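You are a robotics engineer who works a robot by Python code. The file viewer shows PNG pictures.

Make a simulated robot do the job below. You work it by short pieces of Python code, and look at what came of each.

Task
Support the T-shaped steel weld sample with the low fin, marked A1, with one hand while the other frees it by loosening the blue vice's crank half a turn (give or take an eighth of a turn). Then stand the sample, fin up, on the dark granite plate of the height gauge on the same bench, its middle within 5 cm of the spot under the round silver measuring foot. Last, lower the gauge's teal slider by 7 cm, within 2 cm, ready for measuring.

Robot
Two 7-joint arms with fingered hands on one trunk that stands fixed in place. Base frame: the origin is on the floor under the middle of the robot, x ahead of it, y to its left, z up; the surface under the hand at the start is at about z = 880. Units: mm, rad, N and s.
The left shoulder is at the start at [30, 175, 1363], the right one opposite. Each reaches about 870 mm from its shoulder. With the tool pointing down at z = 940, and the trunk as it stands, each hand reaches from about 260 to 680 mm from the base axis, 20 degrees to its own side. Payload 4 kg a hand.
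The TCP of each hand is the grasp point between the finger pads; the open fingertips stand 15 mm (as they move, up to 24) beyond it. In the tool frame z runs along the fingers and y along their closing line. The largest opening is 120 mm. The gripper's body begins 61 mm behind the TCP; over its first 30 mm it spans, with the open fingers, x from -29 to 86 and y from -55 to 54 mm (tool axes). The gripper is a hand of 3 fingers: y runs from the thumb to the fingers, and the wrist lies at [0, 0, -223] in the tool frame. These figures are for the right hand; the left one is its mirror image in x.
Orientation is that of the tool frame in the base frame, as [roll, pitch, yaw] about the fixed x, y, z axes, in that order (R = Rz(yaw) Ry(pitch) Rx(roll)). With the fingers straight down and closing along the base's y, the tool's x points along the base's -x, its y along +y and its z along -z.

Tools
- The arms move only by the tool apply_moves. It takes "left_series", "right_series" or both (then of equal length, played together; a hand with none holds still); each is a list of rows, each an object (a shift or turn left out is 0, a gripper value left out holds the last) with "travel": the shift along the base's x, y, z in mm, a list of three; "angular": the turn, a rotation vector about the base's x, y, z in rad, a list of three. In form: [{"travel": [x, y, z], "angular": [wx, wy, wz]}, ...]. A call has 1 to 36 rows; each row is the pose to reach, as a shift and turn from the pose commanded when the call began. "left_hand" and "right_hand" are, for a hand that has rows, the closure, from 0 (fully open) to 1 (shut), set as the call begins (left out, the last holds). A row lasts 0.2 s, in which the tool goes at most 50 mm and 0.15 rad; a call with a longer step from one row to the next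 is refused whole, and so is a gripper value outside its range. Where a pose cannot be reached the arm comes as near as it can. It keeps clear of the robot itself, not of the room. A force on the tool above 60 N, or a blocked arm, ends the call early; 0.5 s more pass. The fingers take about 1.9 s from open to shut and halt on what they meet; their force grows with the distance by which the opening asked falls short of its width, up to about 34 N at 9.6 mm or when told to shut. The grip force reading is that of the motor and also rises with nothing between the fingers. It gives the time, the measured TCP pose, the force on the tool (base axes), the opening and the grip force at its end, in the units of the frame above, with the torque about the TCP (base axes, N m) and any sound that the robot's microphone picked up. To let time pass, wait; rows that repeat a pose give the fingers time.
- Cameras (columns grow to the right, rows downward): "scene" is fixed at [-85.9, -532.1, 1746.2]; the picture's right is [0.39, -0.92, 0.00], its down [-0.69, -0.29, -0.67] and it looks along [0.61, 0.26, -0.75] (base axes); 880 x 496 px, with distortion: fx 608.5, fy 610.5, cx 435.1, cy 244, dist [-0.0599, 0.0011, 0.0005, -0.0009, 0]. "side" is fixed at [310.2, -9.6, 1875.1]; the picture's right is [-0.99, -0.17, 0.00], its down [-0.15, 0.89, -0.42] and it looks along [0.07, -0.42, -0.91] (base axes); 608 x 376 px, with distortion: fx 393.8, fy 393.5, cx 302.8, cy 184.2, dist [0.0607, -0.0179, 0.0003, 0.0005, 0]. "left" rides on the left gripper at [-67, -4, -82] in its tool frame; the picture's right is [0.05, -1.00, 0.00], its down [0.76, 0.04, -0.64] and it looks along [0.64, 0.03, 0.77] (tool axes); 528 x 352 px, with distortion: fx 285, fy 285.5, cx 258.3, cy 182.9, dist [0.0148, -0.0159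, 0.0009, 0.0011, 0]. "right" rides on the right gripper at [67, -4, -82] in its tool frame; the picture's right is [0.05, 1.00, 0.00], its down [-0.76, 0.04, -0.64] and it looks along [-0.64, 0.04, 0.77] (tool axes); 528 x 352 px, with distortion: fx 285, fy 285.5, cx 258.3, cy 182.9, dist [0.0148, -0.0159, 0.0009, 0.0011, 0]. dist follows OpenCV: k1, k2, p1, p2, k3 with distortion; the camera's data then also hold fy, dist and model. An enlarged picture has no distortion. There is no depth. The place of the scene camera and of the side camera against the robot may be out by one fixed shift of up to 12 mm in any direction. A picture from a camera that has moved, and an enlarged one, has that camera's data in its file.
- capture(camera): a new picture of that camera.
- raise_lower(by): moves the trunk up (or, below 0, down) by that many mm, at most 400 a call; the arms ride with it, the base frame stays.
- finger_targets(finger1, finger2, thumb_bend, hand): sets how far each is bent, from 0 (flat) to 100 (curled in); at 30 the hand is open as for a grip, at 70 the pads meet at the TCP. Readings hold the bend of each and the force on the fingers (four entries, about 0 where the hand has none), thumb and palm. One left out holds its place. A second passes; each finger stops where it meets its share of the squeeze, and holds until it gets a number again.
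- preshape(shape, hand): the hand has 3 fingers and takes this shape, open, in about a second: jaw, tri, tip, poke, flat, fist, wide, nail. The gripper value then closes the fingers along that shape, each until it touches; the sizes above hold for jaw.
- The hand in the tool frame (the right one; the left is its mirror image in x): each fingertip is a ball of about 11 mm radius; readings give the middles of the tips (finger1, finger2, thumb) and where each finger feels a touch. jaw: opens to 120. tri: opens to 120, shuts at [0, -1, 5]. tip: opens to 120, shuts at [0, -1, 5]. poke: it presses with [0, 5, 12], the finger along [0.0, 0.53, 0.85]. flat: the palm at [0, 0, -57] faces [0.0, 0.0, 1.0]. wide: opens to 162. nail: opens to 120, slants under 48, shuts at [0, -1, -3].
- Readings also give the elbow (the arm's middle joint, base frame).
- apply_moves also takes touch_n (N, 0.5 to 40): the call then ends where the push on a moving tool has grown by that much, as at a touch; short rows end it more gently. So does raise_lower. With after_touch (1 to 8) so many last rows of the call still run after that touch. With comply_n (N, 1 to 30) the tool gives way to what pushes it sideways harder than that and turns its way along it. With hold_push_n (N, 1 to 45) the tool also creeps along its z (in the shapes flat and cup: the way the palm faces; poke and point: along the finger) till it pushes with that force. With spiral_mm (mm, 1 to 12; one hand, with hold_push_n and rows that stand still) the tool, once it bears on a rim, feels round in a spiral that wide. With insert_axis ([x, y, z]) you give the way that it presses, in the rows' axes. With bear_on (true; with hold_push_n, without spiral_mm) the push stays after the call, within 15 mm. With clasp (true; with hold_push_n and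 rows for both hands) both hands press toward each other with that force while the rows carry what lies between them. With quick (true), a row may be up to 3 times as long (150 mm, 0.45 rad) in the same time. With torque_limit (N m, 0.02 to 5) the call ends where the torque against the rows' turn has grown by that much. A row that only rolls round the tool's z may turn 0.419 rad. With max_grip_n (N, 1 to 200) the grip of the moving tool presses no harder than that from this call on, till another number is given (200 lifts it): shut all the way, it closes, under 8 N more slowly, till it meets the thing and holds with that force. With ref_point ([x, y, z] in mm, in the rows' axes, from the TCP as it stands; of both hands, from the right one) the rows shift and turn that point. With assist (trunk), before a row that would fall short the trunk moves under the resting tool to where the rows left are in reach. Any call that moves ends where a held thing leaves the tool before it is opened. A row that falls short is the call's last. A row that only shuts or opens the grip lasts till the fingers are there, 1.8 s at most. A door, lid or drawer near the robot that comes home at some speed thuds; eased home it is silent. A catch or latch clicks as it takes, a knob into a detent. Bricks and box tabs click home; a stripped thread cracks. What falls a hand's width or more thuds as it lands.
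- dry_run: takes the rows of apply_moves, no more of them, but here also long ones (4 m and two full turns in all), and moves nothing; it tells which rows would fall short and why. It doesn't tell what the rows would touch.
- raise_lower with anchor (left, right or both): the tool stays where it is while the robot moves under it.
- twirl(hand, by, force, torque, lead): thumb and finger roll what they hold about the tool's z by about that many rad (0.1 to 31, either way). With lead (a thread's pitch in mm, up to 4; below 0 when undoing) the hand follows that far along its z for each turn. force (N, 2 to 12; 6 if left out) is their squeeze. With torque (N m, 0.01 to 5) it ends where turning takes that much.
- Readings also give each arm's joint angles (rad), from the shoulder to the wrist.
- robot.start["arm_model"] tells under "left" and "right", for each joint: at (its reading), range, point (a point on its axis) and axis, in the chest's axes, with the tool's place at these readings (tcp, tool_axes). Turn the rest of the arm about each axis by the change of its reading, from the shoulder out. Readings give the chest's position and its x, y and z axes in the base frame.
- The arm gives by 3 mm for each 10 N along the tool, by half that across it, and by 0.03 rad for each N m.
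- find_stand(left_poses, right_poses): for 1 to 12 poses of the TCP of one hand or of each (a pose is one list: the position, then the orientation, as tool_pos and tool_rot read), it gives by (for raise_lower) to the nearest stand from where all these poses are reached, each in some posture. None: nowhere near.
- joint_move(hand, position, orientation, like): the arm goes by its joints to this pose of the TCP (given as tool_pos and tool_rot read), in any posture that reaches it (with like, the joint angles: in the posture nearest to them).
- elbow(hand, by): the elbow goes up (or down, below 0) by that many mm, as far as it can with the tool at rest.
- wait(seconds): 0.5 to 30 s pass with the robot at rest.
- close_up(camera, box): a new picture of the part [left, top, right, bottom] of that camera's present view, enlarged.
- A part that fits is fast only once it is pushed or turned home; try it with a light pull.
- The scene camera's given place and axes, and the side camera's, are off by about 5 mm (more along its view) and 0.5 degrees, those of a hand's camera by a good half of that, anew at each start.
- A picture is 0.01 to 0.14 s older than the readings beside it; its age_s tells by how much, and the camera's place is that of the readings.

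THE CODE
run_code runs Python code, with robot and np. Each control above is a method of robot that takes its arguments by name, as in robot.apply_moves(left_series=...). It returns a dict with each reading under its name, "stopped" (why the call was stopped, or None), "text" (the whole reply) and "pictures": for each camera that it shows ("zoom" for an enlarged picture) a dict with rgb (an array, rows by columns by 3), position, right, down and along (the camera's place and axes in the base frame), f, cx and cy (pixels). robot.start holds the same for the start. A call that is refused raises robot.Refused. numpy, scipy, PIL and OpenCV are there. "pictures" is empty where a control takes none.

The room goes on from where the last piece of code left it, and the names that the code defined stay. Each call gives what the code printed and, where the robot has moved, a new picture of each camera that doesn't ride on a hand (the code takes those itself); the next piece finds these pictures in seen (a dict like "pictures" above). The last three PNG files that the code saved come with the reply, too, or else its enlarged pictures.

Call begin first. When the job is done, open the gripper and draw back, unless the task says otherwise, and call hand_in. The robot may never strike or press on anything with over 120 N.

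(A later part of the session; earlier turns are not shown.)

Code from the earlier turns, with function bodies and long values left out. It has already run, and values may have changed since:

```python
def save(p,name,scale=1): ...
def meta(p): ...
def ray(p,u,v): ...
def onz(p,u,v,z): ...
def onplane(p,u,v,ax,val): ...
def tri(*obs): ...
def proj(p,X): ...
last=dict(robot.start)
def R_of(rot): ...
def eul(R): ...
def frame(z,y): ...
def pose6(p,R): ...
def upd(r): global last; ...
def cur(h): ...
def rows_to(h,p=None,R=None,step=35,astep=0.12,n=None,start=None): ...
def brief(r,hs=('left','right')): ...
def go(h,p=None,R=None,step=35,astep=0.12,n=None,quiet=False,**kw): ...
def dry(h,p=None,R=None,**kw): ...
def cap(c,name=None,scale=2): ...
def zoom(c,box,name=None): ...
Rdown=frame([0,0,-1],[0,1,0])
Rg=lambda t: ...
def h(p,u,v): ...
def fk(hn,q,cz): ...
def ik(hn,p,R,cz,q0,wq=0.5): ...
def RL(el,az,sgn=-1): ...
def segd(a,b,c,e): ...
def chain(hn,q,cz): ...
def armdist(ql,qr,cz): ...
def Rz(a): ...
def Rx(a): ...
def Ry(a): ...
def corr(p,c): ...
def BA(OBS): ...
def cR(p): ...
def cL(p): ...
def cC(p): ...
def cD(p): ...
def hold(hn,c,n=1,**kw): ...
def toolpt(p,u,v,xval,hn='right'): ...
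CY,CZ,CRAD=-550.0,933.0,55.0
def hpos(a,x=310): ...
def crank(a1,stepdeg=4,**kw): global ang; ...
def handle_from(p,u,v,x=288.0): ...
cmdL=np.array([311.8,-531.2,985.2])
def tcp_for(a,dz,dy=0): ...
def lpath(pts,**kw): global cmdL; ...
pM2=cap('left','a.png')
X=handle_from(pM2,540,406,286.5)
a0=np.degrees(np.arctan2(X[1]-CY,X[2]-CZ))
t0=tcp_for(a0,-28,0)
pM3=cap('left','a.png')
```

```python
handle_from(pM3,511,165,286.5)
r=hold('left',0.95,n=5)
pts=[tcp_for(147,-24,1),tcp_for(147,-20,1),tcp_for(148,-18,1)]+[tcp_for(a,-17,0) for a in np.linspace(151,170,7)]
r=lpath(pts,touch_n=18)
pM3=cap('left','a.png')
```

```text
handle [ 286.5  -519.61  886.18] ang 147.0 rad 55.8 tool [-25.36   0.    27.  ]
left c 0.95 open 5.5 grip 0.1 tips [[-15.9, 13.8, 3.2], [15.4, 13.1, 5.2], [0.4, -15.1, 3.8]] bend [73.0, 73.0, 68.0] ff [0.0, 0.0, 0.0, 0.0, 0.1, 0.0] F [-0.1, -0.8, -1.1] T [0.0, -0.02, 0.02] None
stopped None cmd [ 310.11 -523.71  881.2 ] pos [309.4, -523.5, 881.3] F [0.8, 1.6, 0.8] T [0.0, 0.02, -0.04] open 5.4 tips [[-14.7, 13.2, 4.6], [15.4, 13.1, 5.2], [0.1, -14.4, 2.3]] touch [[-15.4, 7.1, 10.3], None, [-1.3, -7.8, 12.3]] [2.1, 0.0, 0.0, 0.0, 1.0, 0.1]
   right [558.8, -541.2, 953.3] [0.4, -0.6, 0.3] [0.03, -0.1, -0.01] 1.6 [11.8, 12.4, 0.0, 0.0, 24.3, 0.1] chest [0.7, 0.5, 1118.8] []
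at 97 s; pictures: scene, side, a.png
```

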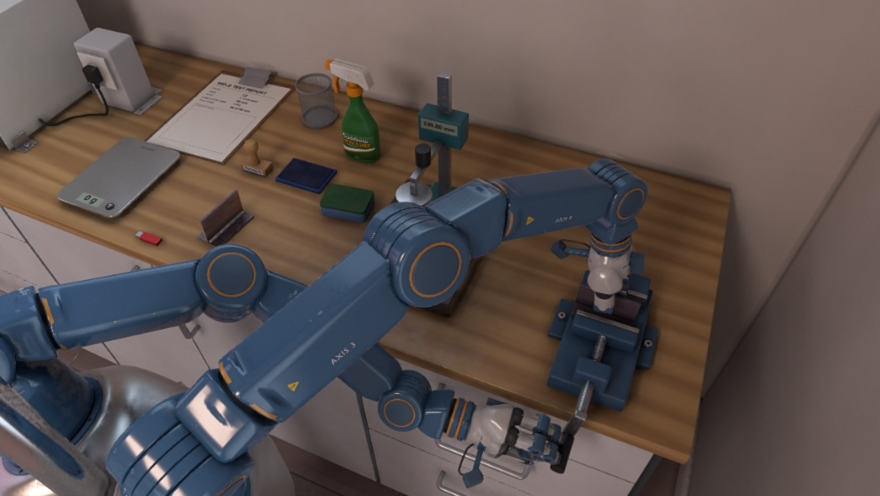

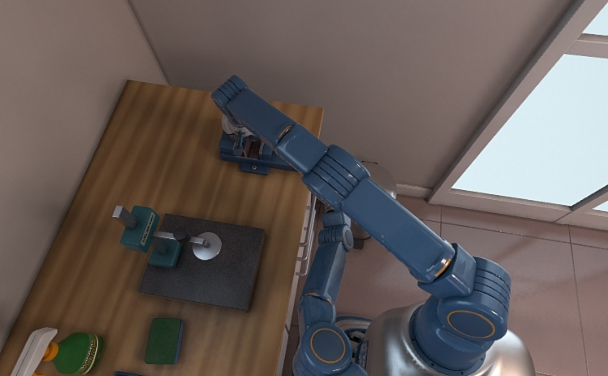

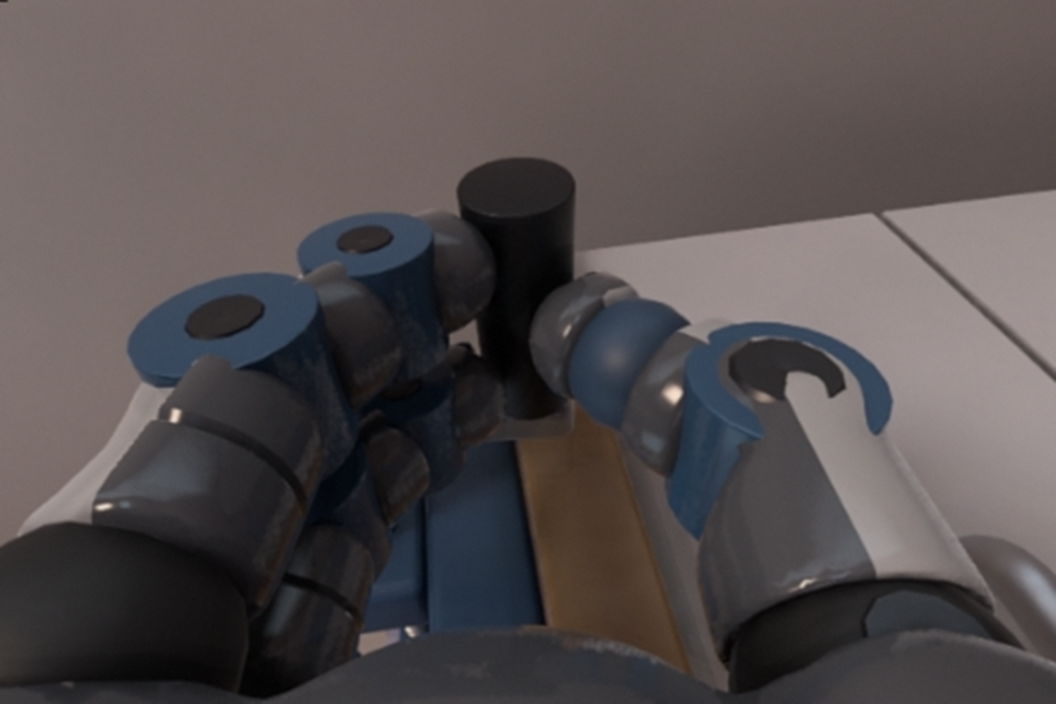

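```python
X=handle_from(pM3,516,187,286.5)
a0=np.degrees(np.arctan2(X[1]-CY,X[2]-CZ))
r=lpath([tcp_for(a,-17,0) for a in np.linspace(173,170+(182-a0),4)],touch_n=18)
r=lpath([cmdL+[-2*k,10*k,2*k] for k in range(1,5)])
r=lpath([cmdL+[-10*k,10*k,10*k] for k in range(1,4)],left_hand=0.3)
pM4=cap('left','a.png')
zz=zoom('scene',[500,340,660,490],'b.png')
```

```text
handle [ 286.5  -541.27  876.93] ang 171.2 rad 56.7 tool [-24.69  -1.79  15.71]
stopped None cmd [ 309.99 -534.07  880.37] pos [310.0, -533.4, 881.2] F [-1.0, 3.4, 2.3] T [-0.01, 0.0, -0.05] open 6.3 tips [[-15.6, 13.7, 4.8], [15.4, 13.1, 5.2], [-0.7, -14.9, 3.2]] touch [[-15.7, 6.4, 11.3], None, [-1.3, -7.1, 10.9]] [3.1, 0.1, 0.0, 0.0, 0.4, 0.0]
   right [559.8, -540.2, 953.3] [-0.6, -0.2, -1.1] [0.04, -0.09, 0.02] 1.6 [11.9, 12.3, 0.1, 0.0, 24.3, 0.0] chest [0.6, 0.6, 1118.8] []
stopped None cmd [ 301.99 -494.07  888.37] pos [300.5, -493.1, 888.4] F [-0.8, -0.3, 0.7] T [0.01, 0.0, 0.0] open 6.2 tips [[-15.6, 13.7, 4.8], [15.4, 13.1, 5.2], [-0.7, -14.9, 3.2]] touch None [0.0, 0.0, 0.0, 0.1, 0.0, 0.0]
   right [559.8, -540.2, 953.4] [-1.2, 0.9, 0.1] [0.04, -0.09, 0.01] 1.6 [11.8, 12.4, 0.1, 0.0, 24.4, 0.1] chest [0.7, 0.4, 1118.7] []
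stopped None cmd [ 271.99 -464.07  918.37] pos [272.2, -464.3, 918.8] F [-0.2, -0.1, -0.8] T [0.0, -0.01, -0.03] open 80.5 tips [[-14.9, 50.3, 5.1], [15.5, 50.0, 4.6], [0.6, -51.8, 3.7]] touch None [0.0, 0.0, 0.1, 0.0, 0.0, 0.1]
   right [559.8, -540.4, 953.3] [0.7, 0.5, -0.8] [0.02, -0.11, 0.03] 1.6 [11.8, 12.4, 0.0, 0.0, 24.5, 0.0] chest [0.7, 0.3, 1118.8] []
at 101 s; pictures: scene, side, a.png, b.png
```

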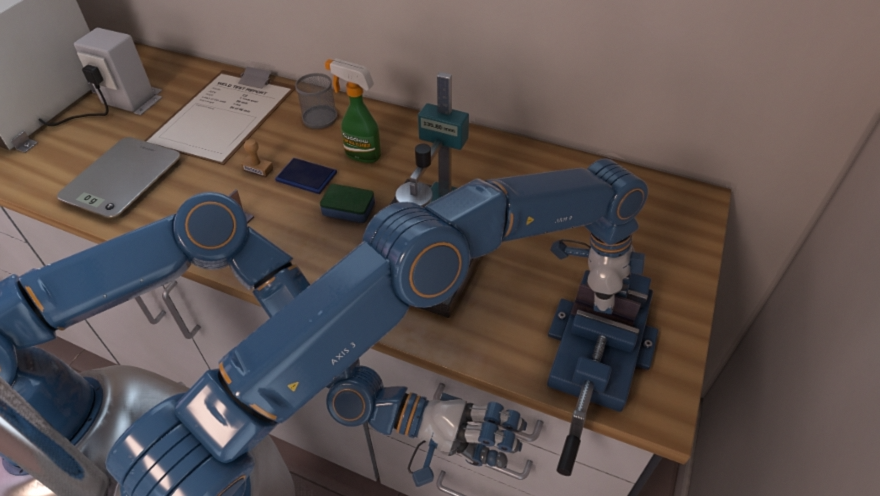

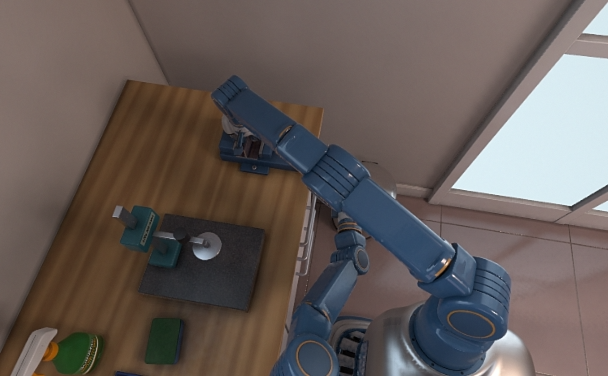

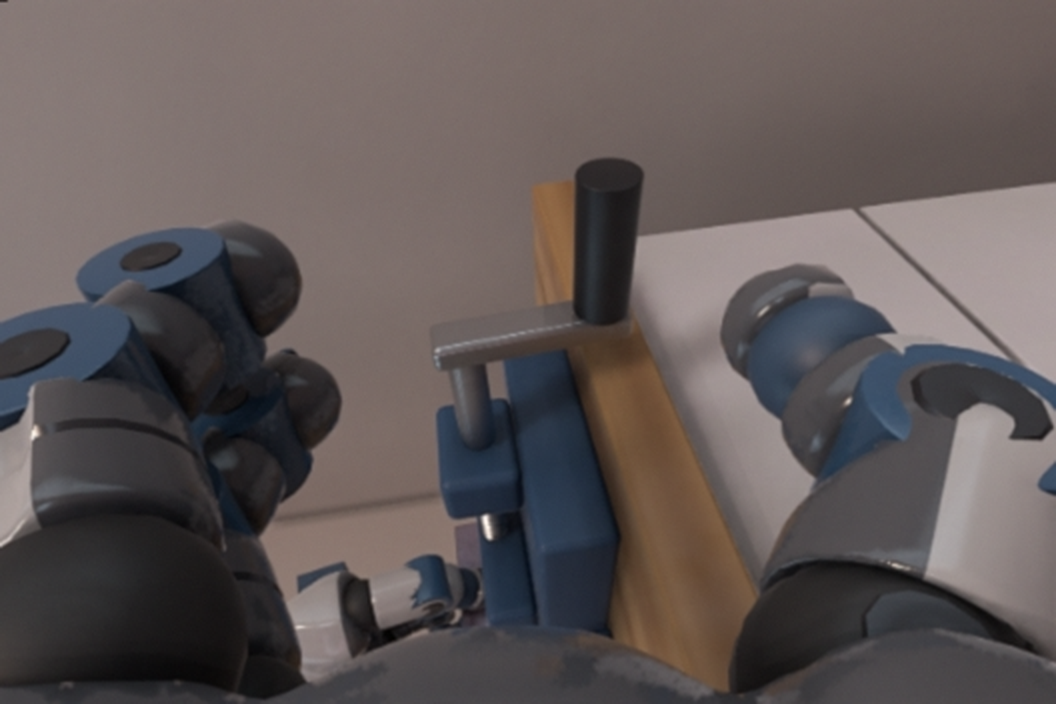

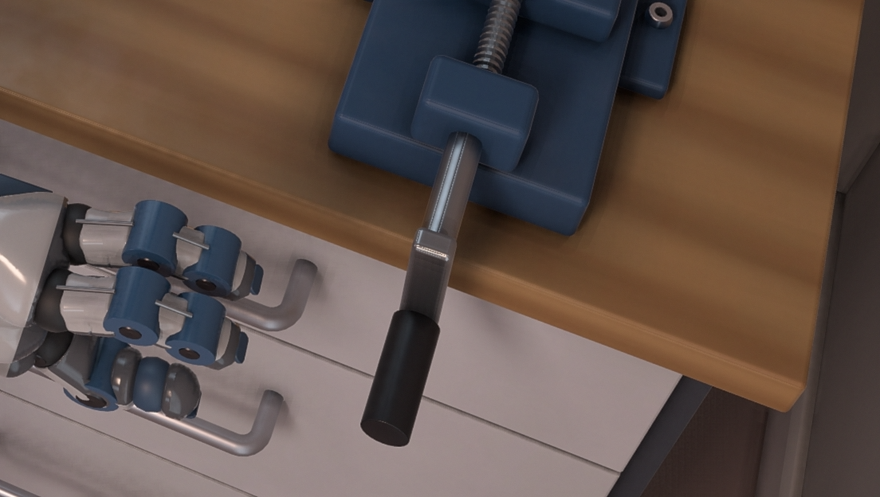

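```python
X,e=tri(h(cL(pM4),608,175),(cC(zz),385,431)); print(X,e,np.degrees(np.arctan2(X[1]-CY,X[2]-CZ))%360)
r=go('left',[320,-300,1000],RL(15,10),step=30)
Rlpark=Rz(-200)@Rdown
dry('left',[340,0,1080],RL(55,20))
r=go('left',[340,0,1080],RL(55,20),step=30)
print(armdist(last['left_joint angles'],last['right_joint angles'],last['chest position'][2]))
brief(r,('right',))
```

```text
[ 287.  -552.9  878.5] [0.1, 0.1] 183.04589369051035
t 102.8 stopped: None
  left pos [320.0, -299.5, 999.3] rot [1.824, -0.041, 0.157] F [0.8, 0.8, 0.4] T [0.01, 0.01, 0.03] open 83.7 grip 0.1
    q [-0.173, 1.131, 0.6, 2.145, -0.466, -0.66, -0.73] elbow [334.8, 144.8, 1253.3]
   left joints allow a turn about the tool's z of: [3.491, -5.585] | chest position: [0.6, 0.3, 1118.7]
every row is in reach
left fingertips at the last pose, as now bent (base frame): [[325.0, -48.0, 1102.0], [355.0, -45.0, 1107.0], [340.0, 43.0, 1047.0]]
t 105.5 stopped: None
  left pos [339.0, -0.6, 1079.2] rot [2.555, -0.164, 0.111] F [0.0, 0.1, 0.1] T [0.02, 0.0, 0.01] open 83.7 grip 0.0
    q [0.866, 0.257, 1.347, 2.377, -0.316, 0.443, -0.838] elbow [116.0, 330.4, 1403.8]
   left joints allow a turn about the tool's z of: [2.967, -4.363] | chest position: [1.1, -0.8, 1119.3]
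312.7424044692789
t 105.5 stopped: None
  right pos [559.7, -540.3, 953.4] rot [3.138, 0.174, 1.569] F [-0.8, 0.5, 0.0] T [0.02, -0.08, 0.0] open 1.6 grip 25.6
    q [0.267, 1.025, -0.705, 0.733, 0.171, 1.187, -0.625] elbow [310.6, -319.3, 1226.2]
   left joints allow a turn about the tool's z of: [2.967, -4.363] | chest position: [1.1, -0.8, 1119.3]
at 105 s; pictures: scene, side
```

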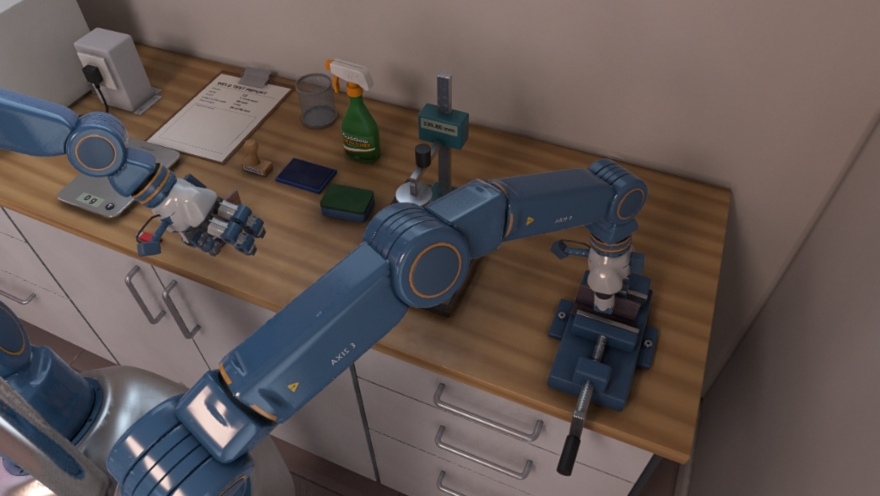

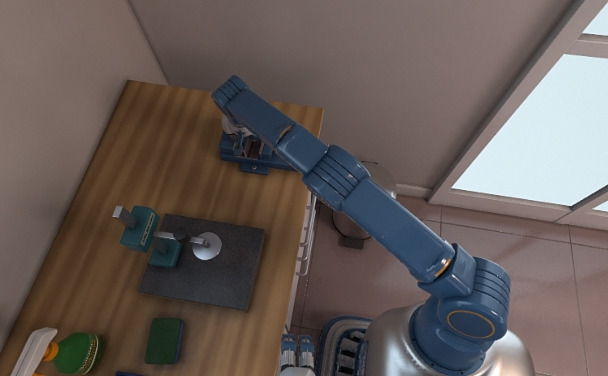

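```python
def rel(hn,dp,n,w=(0,0,0),**kw):
    rows=[{'travel':[float(a)*(i+1)/n for a in dp],'angular':[float(a)*(i+1)/n for a in w]} for i in range(n)]
    r=upd(robot.apply_moves(**{hn+'_series':rows},**kw)); brief(r,(hn,))
    print('    ff',r[hn+'_finger forces'],'touch',r.get(hn+'_touch'))
    return r
r=rel('right',[-0.8,0,8],4,touch_n=12)
pK5=cap('right','a.png')
if r['stopped'] is None:
    r=rel('right',[0,0,14],5,touch_n=8)
    pK6=cap('right','b.png')
```

```text
t 106.7 stopped: None
  right pos [558.4, -541.7, 959.9] rot [3.138, 0.174, 1.572] F [1.2, 0.1, -4.4] T [-0.02, -0.02, 0.06] open 1.6 grip 25.2
    q [0.264, 1.014, -0.705, 0.737, 0.168, 1.194, -0.628] elbow [314.0, -320.1, 1228.6]
   right joints allow a turn about the tool's z of: [3.84, -2.618] | chest position: [1.5, -1.1, 1119.3]
    ff [9.4, 13.3, 0.0, 0.1, 21.1, 0.1] touch [[14.9, 2.0, 6.3], [-15.2, 1.7, 6.6], [0.4, -2.9, 3.5]]
t 108.1 stopped: None
  right pos [558.7, -541.4, 975.9] rot [3.138, 0.174, 1.572] F [2.1, 0.0, -4.0] T [0.02, -0.05, 0.06] open 1.6 grip 24.5
    q [0.264, 1.002, -0.705, 0.707, 0.162, 1.234, -0.627] elbow [308.8, -320.1, 1229.1]
   right joints allow a turn about the tool's z of: [3.84, -2.618] | chest position: [1.4, -1.1, 1119.3]
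    ff [10.0, 12.4, 0.0, 0.0, 20.9, 0.1] touch [[14.7, 1.7, 7.0], [-14.3, 1.5, 7.3], [0.4, -3.6, 1.8]]
at 108 s; pictures: scene, side, a.png, b.png
```

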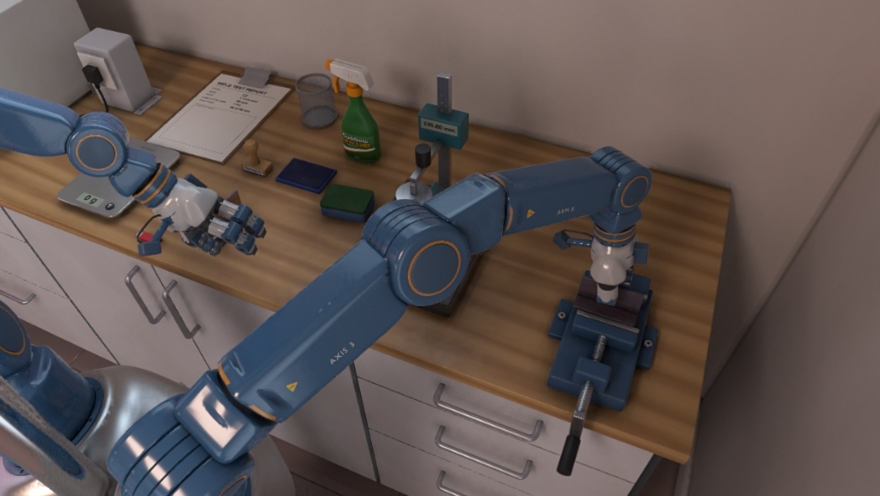

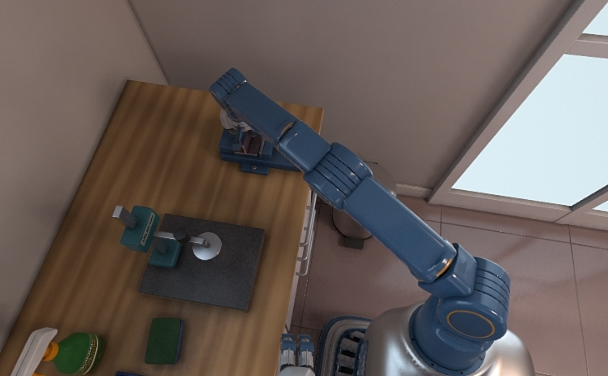

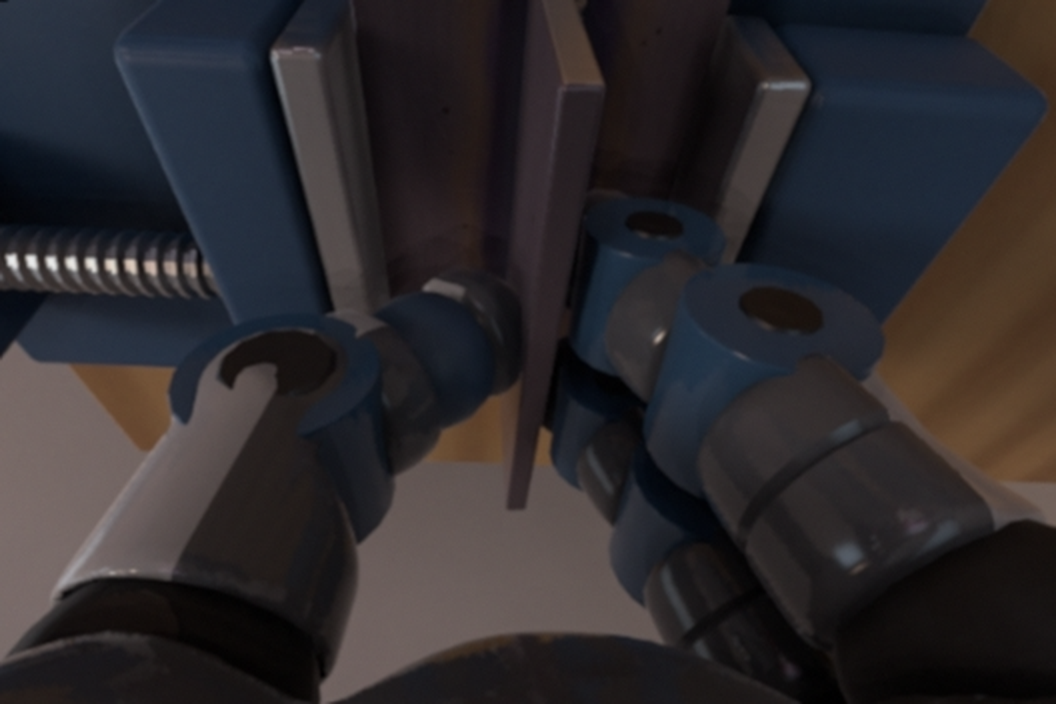

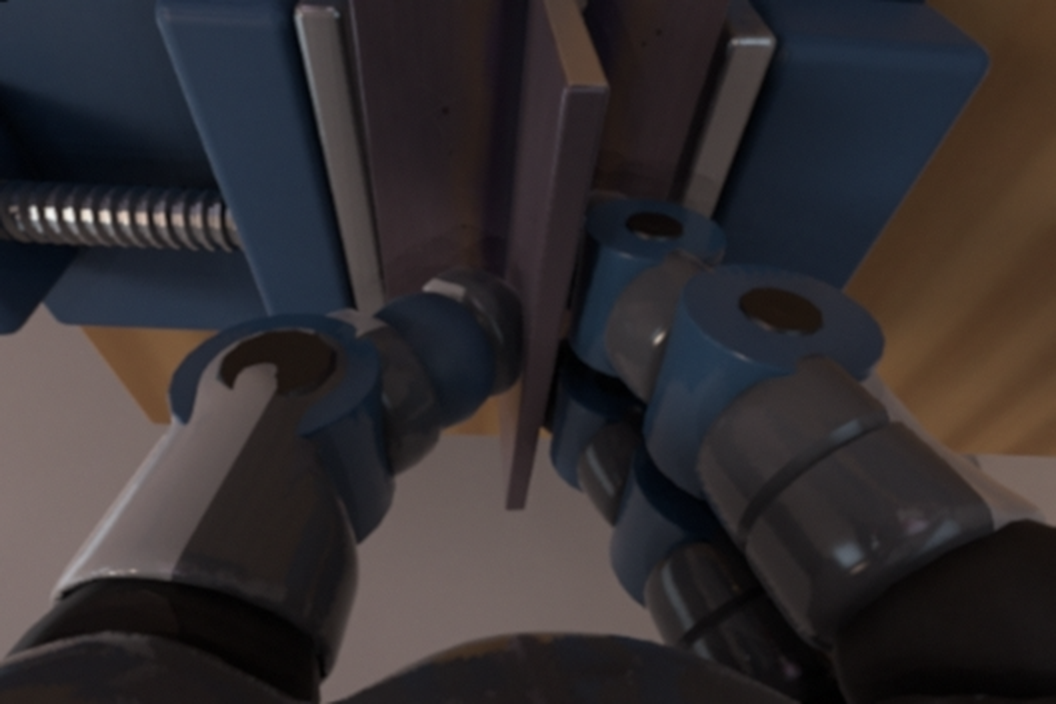

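```python
r=rel('right',[1.5,0,18],6,touch_n=8)
if r['stopped'] is None: r=rel('right',[0,0,12],3)
pK6=cap('right','a.png')
zz=zoom('scene',[540,220,680,350],'b.png')
pL5=cap('left','c.png')
```

```text
t 109.8 stopped: None
  right pos [560.5, -542.3, 993.7] rot [3.14, 0.173, 1.57] F [-0.4, 1.2, -3.5] T [-0.04, -0.01, 0.02] open 2.0 grip 25.2
    q [0.265, 0.995, -0.705, 0.654, 0.157, 1.29, -0.621] elbow [311.0, -322.5, 1234.4]
   right joints allow a turn about the tool's z of: [3.84, -2.443] | chest position: [1.3, -1.1, 1119.3]
    ff [10.9, 11.7, 0.1, 0.0, 21.9, 0.1] touch [[15.1, 2.8, 6.1], [-14.5, 2.4, 6.1], [0.3, -2.1, 3.4]]
t 110.8 stopped: None
  right pos [559.3, -540.6, 1005.9] rot [3.14, 0.173, 1.57] F [-0.3, 0.2, -3.8] T [0.0, 0.01, -0.03] open 2.1 grip 24.7
    q [0.265, 0.984, -0.705, 0.634, 0.154, 1.319, -0.621] elbow [306.9, -325.7, 1237.0]
   right joints allow a turn about the tool's z of: [3.84, -2.443] | chest position: [1.3, -1.1, 1119.3]
    ff [10.8, 11.8, 0.0, 0.0, 21.9, 0.0] touch [[14.6, 3.1, 5.6], [-14.9, 2.0, 5.7], [-0.2, -2.2, 3.7]]
at 111 s; pictures: scene, side, a.png, b.png, c.png
```

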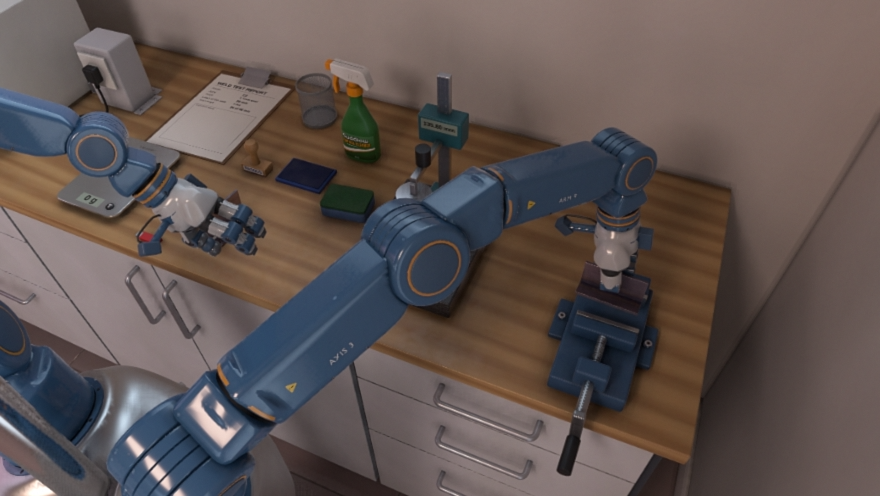

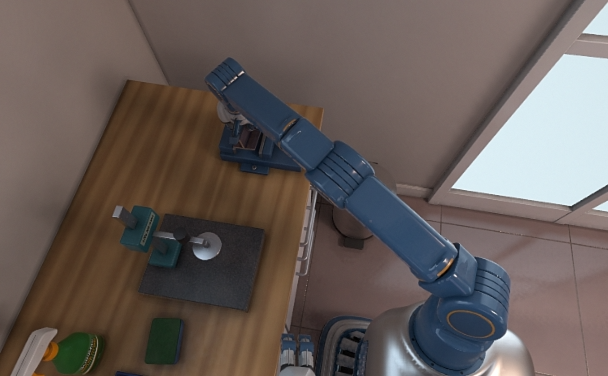

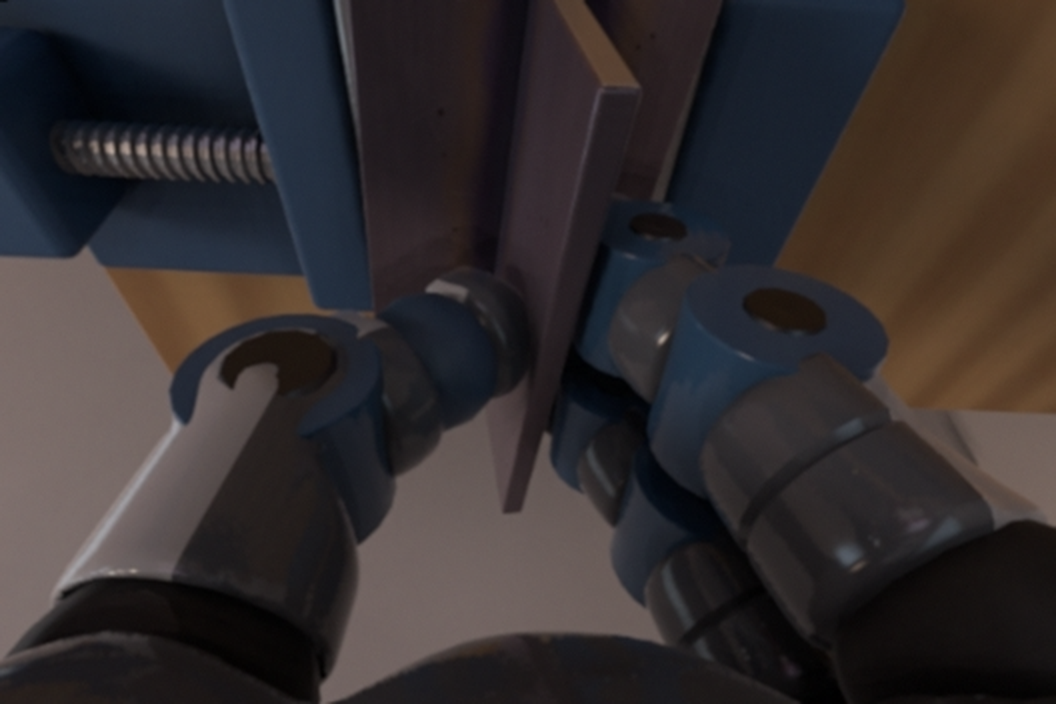

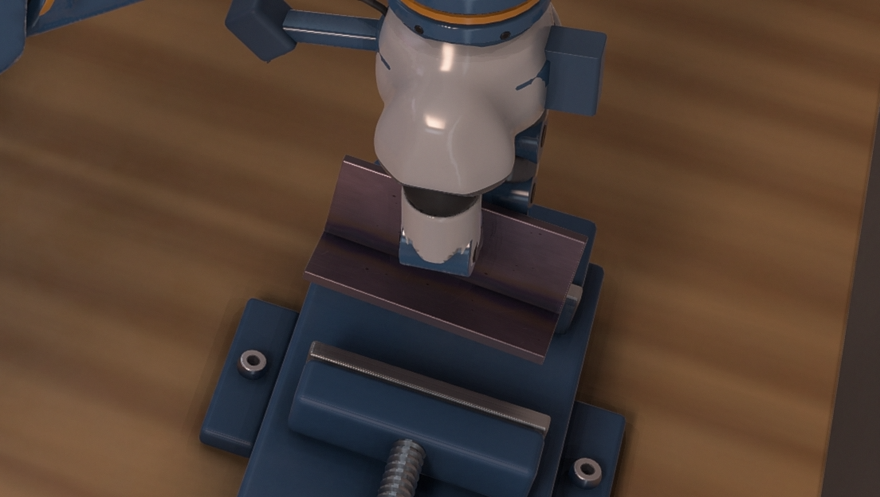

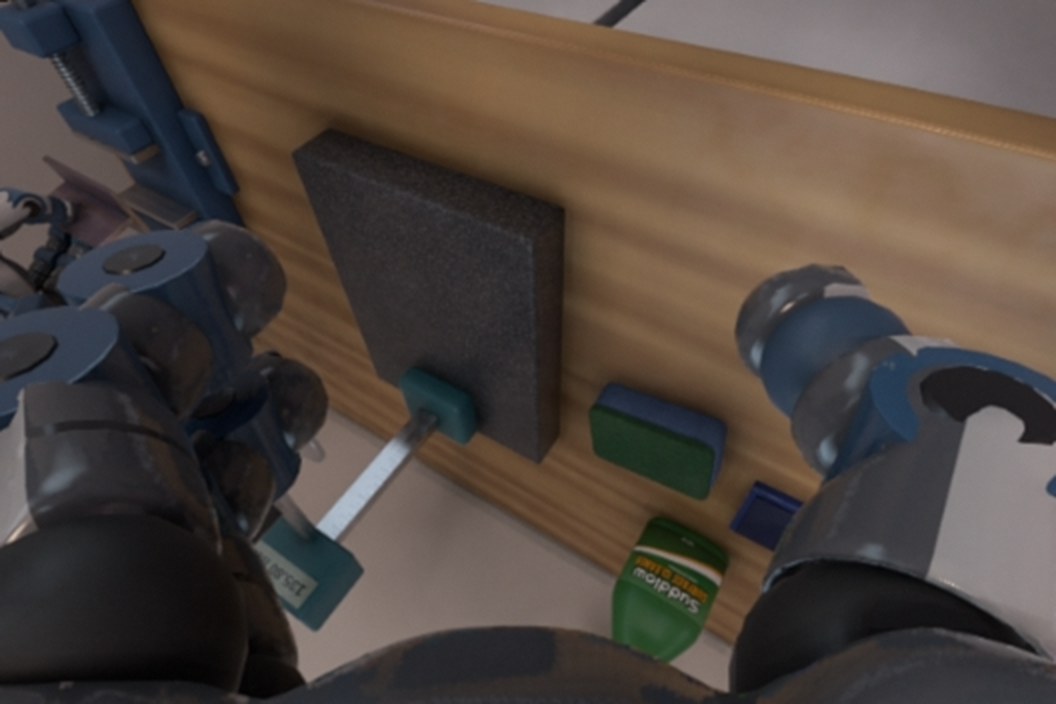

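```python
zs=zoom('side',[200,70,300,180],'a.png')
P,R=cur('right')
f1,e1=tri((cC(zz),346,157),h(cR(pK6),620,88)); f2,e2=tri((cC(zz),587,238),h(cR(pK6),512,512),h(cL(pL5),43,157))
print(f1,e1,f2,e2,R.T@(f1-P),R.T@(f2-P))
# box on the hand: scene view, assuming tool y about -12 on the near face
for uv in ((551,27),(607,34),(598,114),(547,110),(225,27),(268,62)):
    o,dd=ray(cC(zz),*uv); o=R.T@(o-P); dd=R.T@dd
    print(uv,[np.round(o+dd*(yv-o[1])/dd[1]) for yv in (-15,0,15)])
```

```text
[ 564.4 -492.2 1015. ] [0.1, 0.1] [ 551.1 -599.7  996.9] [20.3, 14.2, 31.5] [ 46.12   5.09 -17.29] [-56.67  -8.18  19.03]
(551, 27) [array([ -32.,  -15., -127.]), array([ -30.,    0., -112.]), array([-28.,  15., -98.])]
(607, 34) [array([ -51.,  -15., -128.]), array([ -50.,    0., -113.]), array([-48.,  15., -99.])]
(598, 114) [array([-51., -15., -87.]), array([-50.,   0., -71.]), array([-48.,  15., -56.])]
(547, 110) [array([-33., -15., -84.]), array([-31.,   0., -69.]), array([-30.,  15., -54.])]
(225, 27) [array([  89.,  -15., -101.]), array([ 93.,   0., -86.]), array([ 98.,  15., -71.])]
(268, 62) [array([ 72., -15., -85.]), array([ 76.,   0., -70.]), array([ 81.,  15., -55.])]
at 111 s; pictures: a.png
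```

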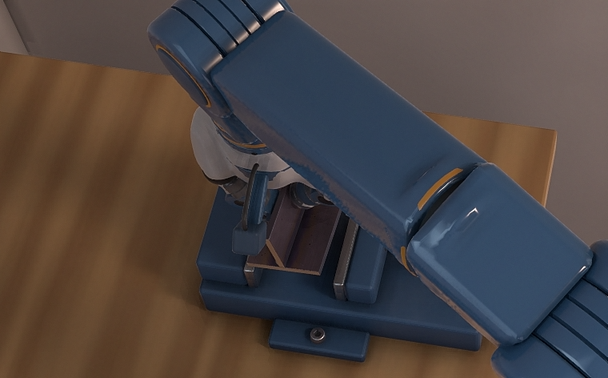

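```python
f2,e2=tri((cC(zz),587,238),h(cR(pK6),512,512))
b1,eb=tri((cC(zz),305,272),(cD(zs),320,272))
print('f1',f1,'f2',f2,e2,'b1',b1,eb)
bc=onplane(cD(zs),283,268,1,b1[1]-1); b2=onplane(cD(zs),246,263,1,b1[1]-2); print(bc,b2)
b3=onplane(cC(zz),543,361,1,b1[1]-99.5); print('b3',b3)
fr=onplane(cC(zz),326,230,1,b1[1]-1); print('fin root',fr)
u=(f1-f2)/np.linalg.norm(f1-f2); print('long axis',u)
v=f1-b1; v=v-u*(v@u); print(v, np.linalg.norm(v), np.degrees(np.arctan2(v[0],v[2])))
```

```text
f1 [ 564.4 -492.2 1015. ] f2 [ 558.3 -590.3 1015.4] [0.7, 0.7] b1 [ 529.7 -490.   978. ] [0.1, 0.1]
[ 559.26 -491.    974.05] [ 588.84 -492.    971.61]
b3 [ 527.59 -589.5   971.67]
fin root [ 588.51 -491.    937.72]
long axis [ 0.06  1.   -0.  ]
[34.71 -2.01 37.  ] 50.77295372143581 43.173152733635
at 111 s; pictures: none, as the robot has not moved
```

```python
P,R=cur('right')
Rlev=Rz(3.5)@Ry(-7)@R
Rput=Rz(90)@Rlev
print(Rput)
r=go('right',[535,-470,1012],Rlev,step=12,astep=0.04)
dry('right',[490,-370,1010],Rput)
r=go('right',[490,-370,1010],Rput,step=12,astep=0.07)
print(r['right_finger forces'],r.get('right_touch'))
pK7=cap('right','a.png')
dry('right',[503,-265,955],Rput)
```

```text
[[-0.98 -0.06  0.16]
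 [-0.04  0.99  0.13]
 [-0.17  0.12 -0.98]]
t 112.6 stopped: None
  right pos [534.3, -470.2, 1011.4] rot [3.02, 0.177, 1.604] F [0.2, -0.3, -4.0] T [-0.01, 0.0, 0.03] open 2.1 grip 25.2
    q [-0.031, 0.693, -0.742, 1.306, 0.079, 0.897, -0.599] elbow [264.2, -270.1, 1338.9]
   right joints allow a turn about the tool's z of: [4.189, -2.793] | chest position: [1.0, -0.9, 1119.3]
every row is in reach
right fingertips at the last pose, as now bent (base frame): [[477.0, -358.0, 1001.0], [507.0, -359.0, 1007.0], [492.0, -380.0, 1007.0]]
t 117.6 stopped: None
  right pos [491.1, -370.0, 1010.3] rot [3.013, 0.166, -3.097] F [0.3, -0.1, -4.8] T [0.04, 0.01, 0.04] open 2.1 grip 25.0
    q [0.197, 0.435, -0.258, 1.62, -0.024, 0.866, -2.058] elbow [195.2, -313.9, 1373.0]
   right joints allow a turn about the tool's z of: [5.76, -1.047] | chest position: [1.1, -0.9, 1119.2]
[11.0, 11.9, 0.1, 0.1, 22.7, 0.0] [[14.5, 3.7, 6.0], [-15.4, 2.0, 6.8], [-1.0, -2.4, 3.7]]
every row is in reach
right fingertips at the last pose, as now bent (base frame): [[489.0, -254.0, 946.0], [519.0, -254.0, 952.0], [504.0, -275.0, 952.0]]
at 118 s; pictures: scene, side, a.png
```

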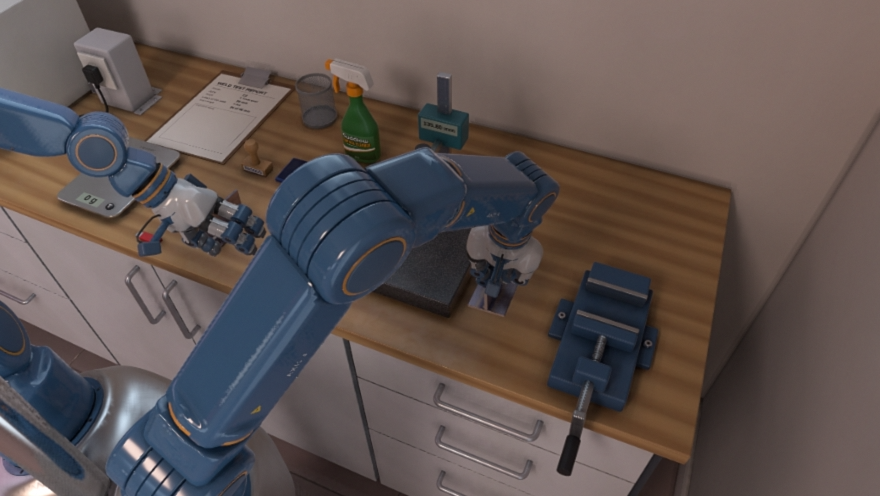

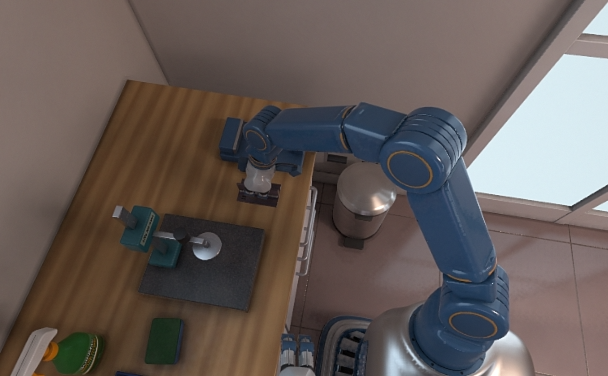

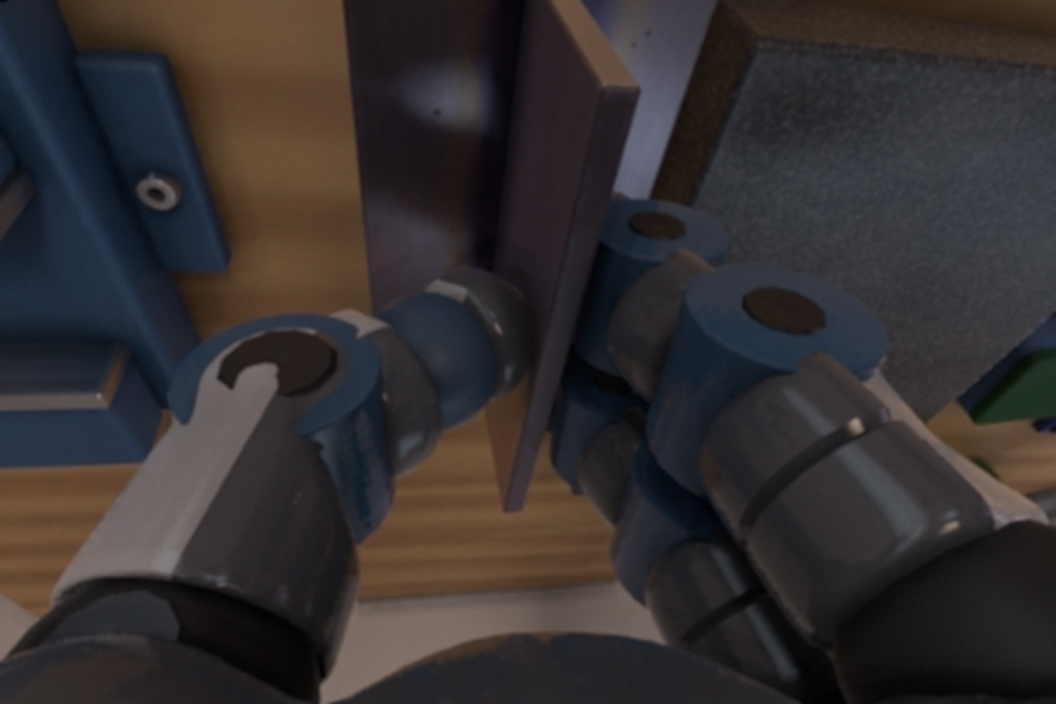

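```python
r=go('right',[500,-310,975],Rput,step=10)
r=go('right',[504,-264,970],Rput,step=6,touch_n=5)
zs=zoom('side',[170,190,300,280],'a.png')
pK7=cap('right','b.png')
pL6=cap('left','c.png')
```

```text
t 119.6 stopped: None
  right pos [499.2, -310.5, 975.2] rot [3.018, 0.176, -3.101] F [-0.7, 0.0, -4.7] T [-0.01, 0.03, 0.01] open 2.1 grip 25.1
    q [0.099, 0.478, -0.251, 1.742, -0.058, 0.705, -1.922] elbow [211.4, -295.3, 1371.6]
   right joints allow a turn about the tool's z of: [5.76, -1.745] | chest position: [1.1, -1.0, 1119.2]
t 121.8 stopped: None
  right pos [505.2, -264.0, 969.1] rot [3.009, 0.172, -3.104] F [-0.1, 0.2, -3.5] T [-0.01, 0.01, 0.01] open 2.1 grip 25.5
    q [0.01, 0.504, -0.248, 1.778, -0.077, 0.665, -1.81] elbow [219.4, -278.1, 1370.0]
   right joints allow a turn about the tool's z of: [5.76, -1.92] | chest position: [1.3, -0.8, 1119.2]
at 122 s; pictures: scene, side, a.png, b.png, c.png
```

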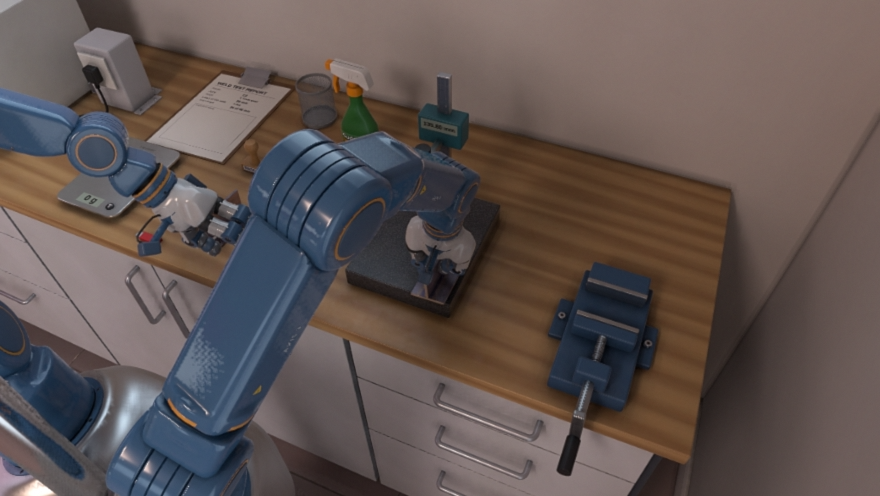

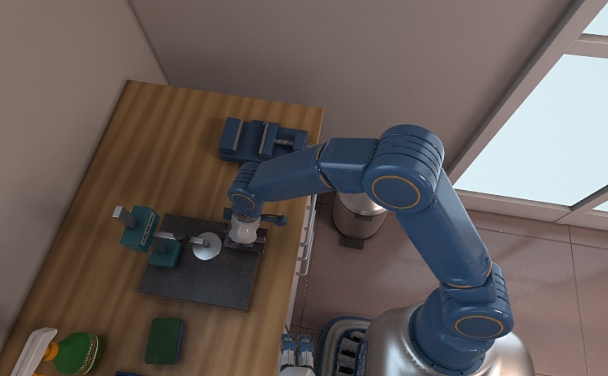

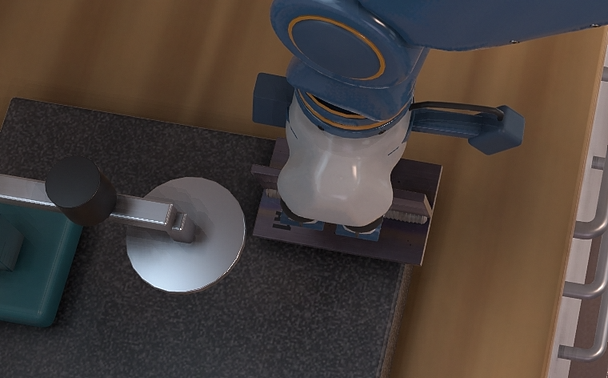

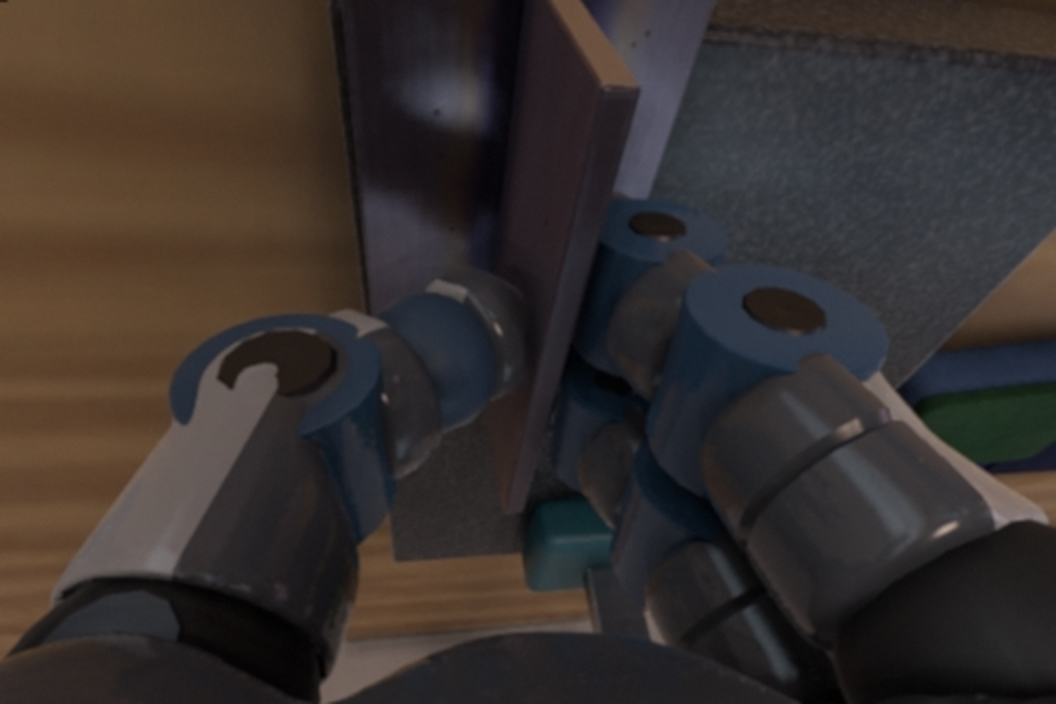

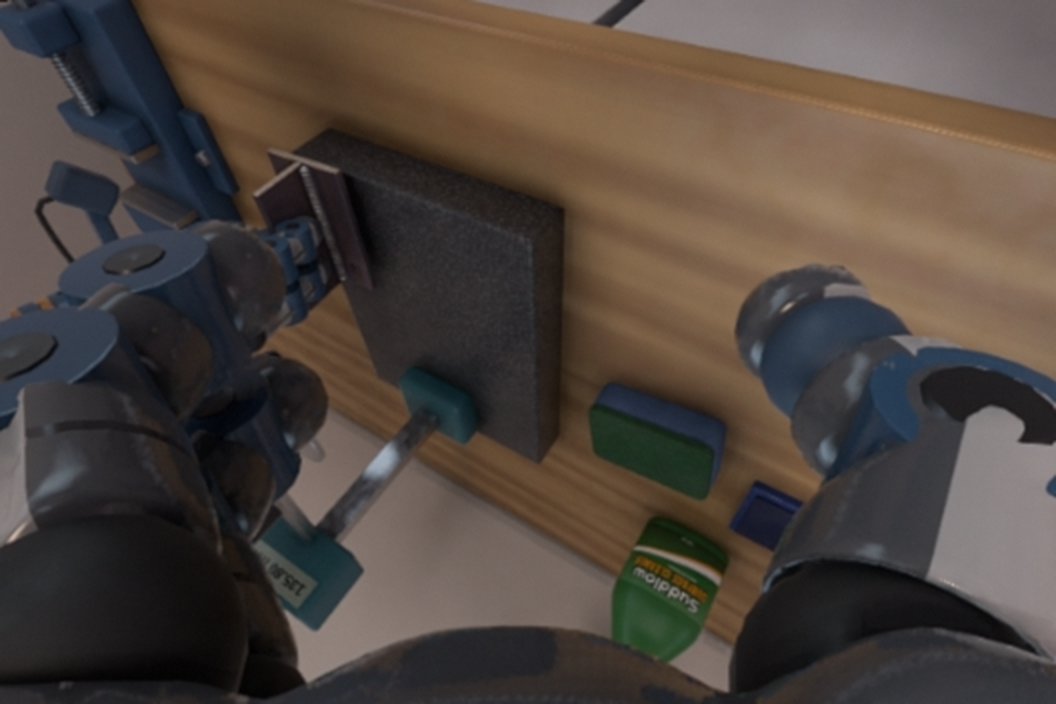

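```python
r=rel('right',[5,4,-5],3,touch_n=5)
r=rel('right',[0,0,-14],14,touch_n=4)
r=upd(robot.wait(seconds=0.6)); print(r['right_mean force'],r['right_tool_pos'],r['right_wrist_torque'])
pK7=cap('right','a.png')
zl=zoom('left',[100,50,220,160],'b.png')
```

```text
t 122.9 stopped: None
  right pos [509.8, -260.0, 964.6] rot [3.009, 0.173, -3.104] F [0.5, 1.0, -3.6] T [0.02, -0.01, 0.02] open 1.6 grip 24.9
    q [0.009, 0.524, -0.244, 1.768, -0.075, 0.658, -1.803] elbow [228.2, -278.4, 1370.0]
   right joints allow a turn about the tool's z of: [5.76, -1.92] | chest position: [1.2, -1.0, 1119.2]
    ff [11.3, 11.7, 0.1, 0.0, 22.7, 0.0] touch [[14.6, 2.4, 5.5], [-15.1, 2.3, 5.7], [0.5, -2.6, 3.8]]
t 125.5 stopped: stopped in row 11 (right hand): the force on the tool changed by as much as was asked; the commanded pose now lies on the row's line, as far along as the tool got
  right pos [510.1, -260.7, 958.5] rot [3.008, 0.171, -3.106] F [0.5, -1.1, -1.6] T [0.05, 0.0, 0.02] open 1.7 grip 24.6
    q [0.017, 0.536, -0.239, 1.772, -0.073, 0.641, -1.806] elbow [228.4, -279.8, 1363.2]
   right joints allow a turn about the tool's z of: [5.76, -1.92] | chest position: [1.1, -0.9, 1119.2] | stopped in row 11 (right hand): the force on the tool changed by as much as was asked; the commanded pose now lies on the row's line, as far along as the tool got
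    ff [11.3, 11.8, 0.1, 0.0, 23.7, 0.0] touch [[14.7, 2.5, 5.5], [-15.6, 0.9, 6.0], [-0.7, -3.3, 4.1]]
[0.11, -0.34, -1.77] [510.1, -260.7, 958.5] [0.05, -0.01, 0.03]
at 126 s; pictures: scene, side, a.png, b.png
```

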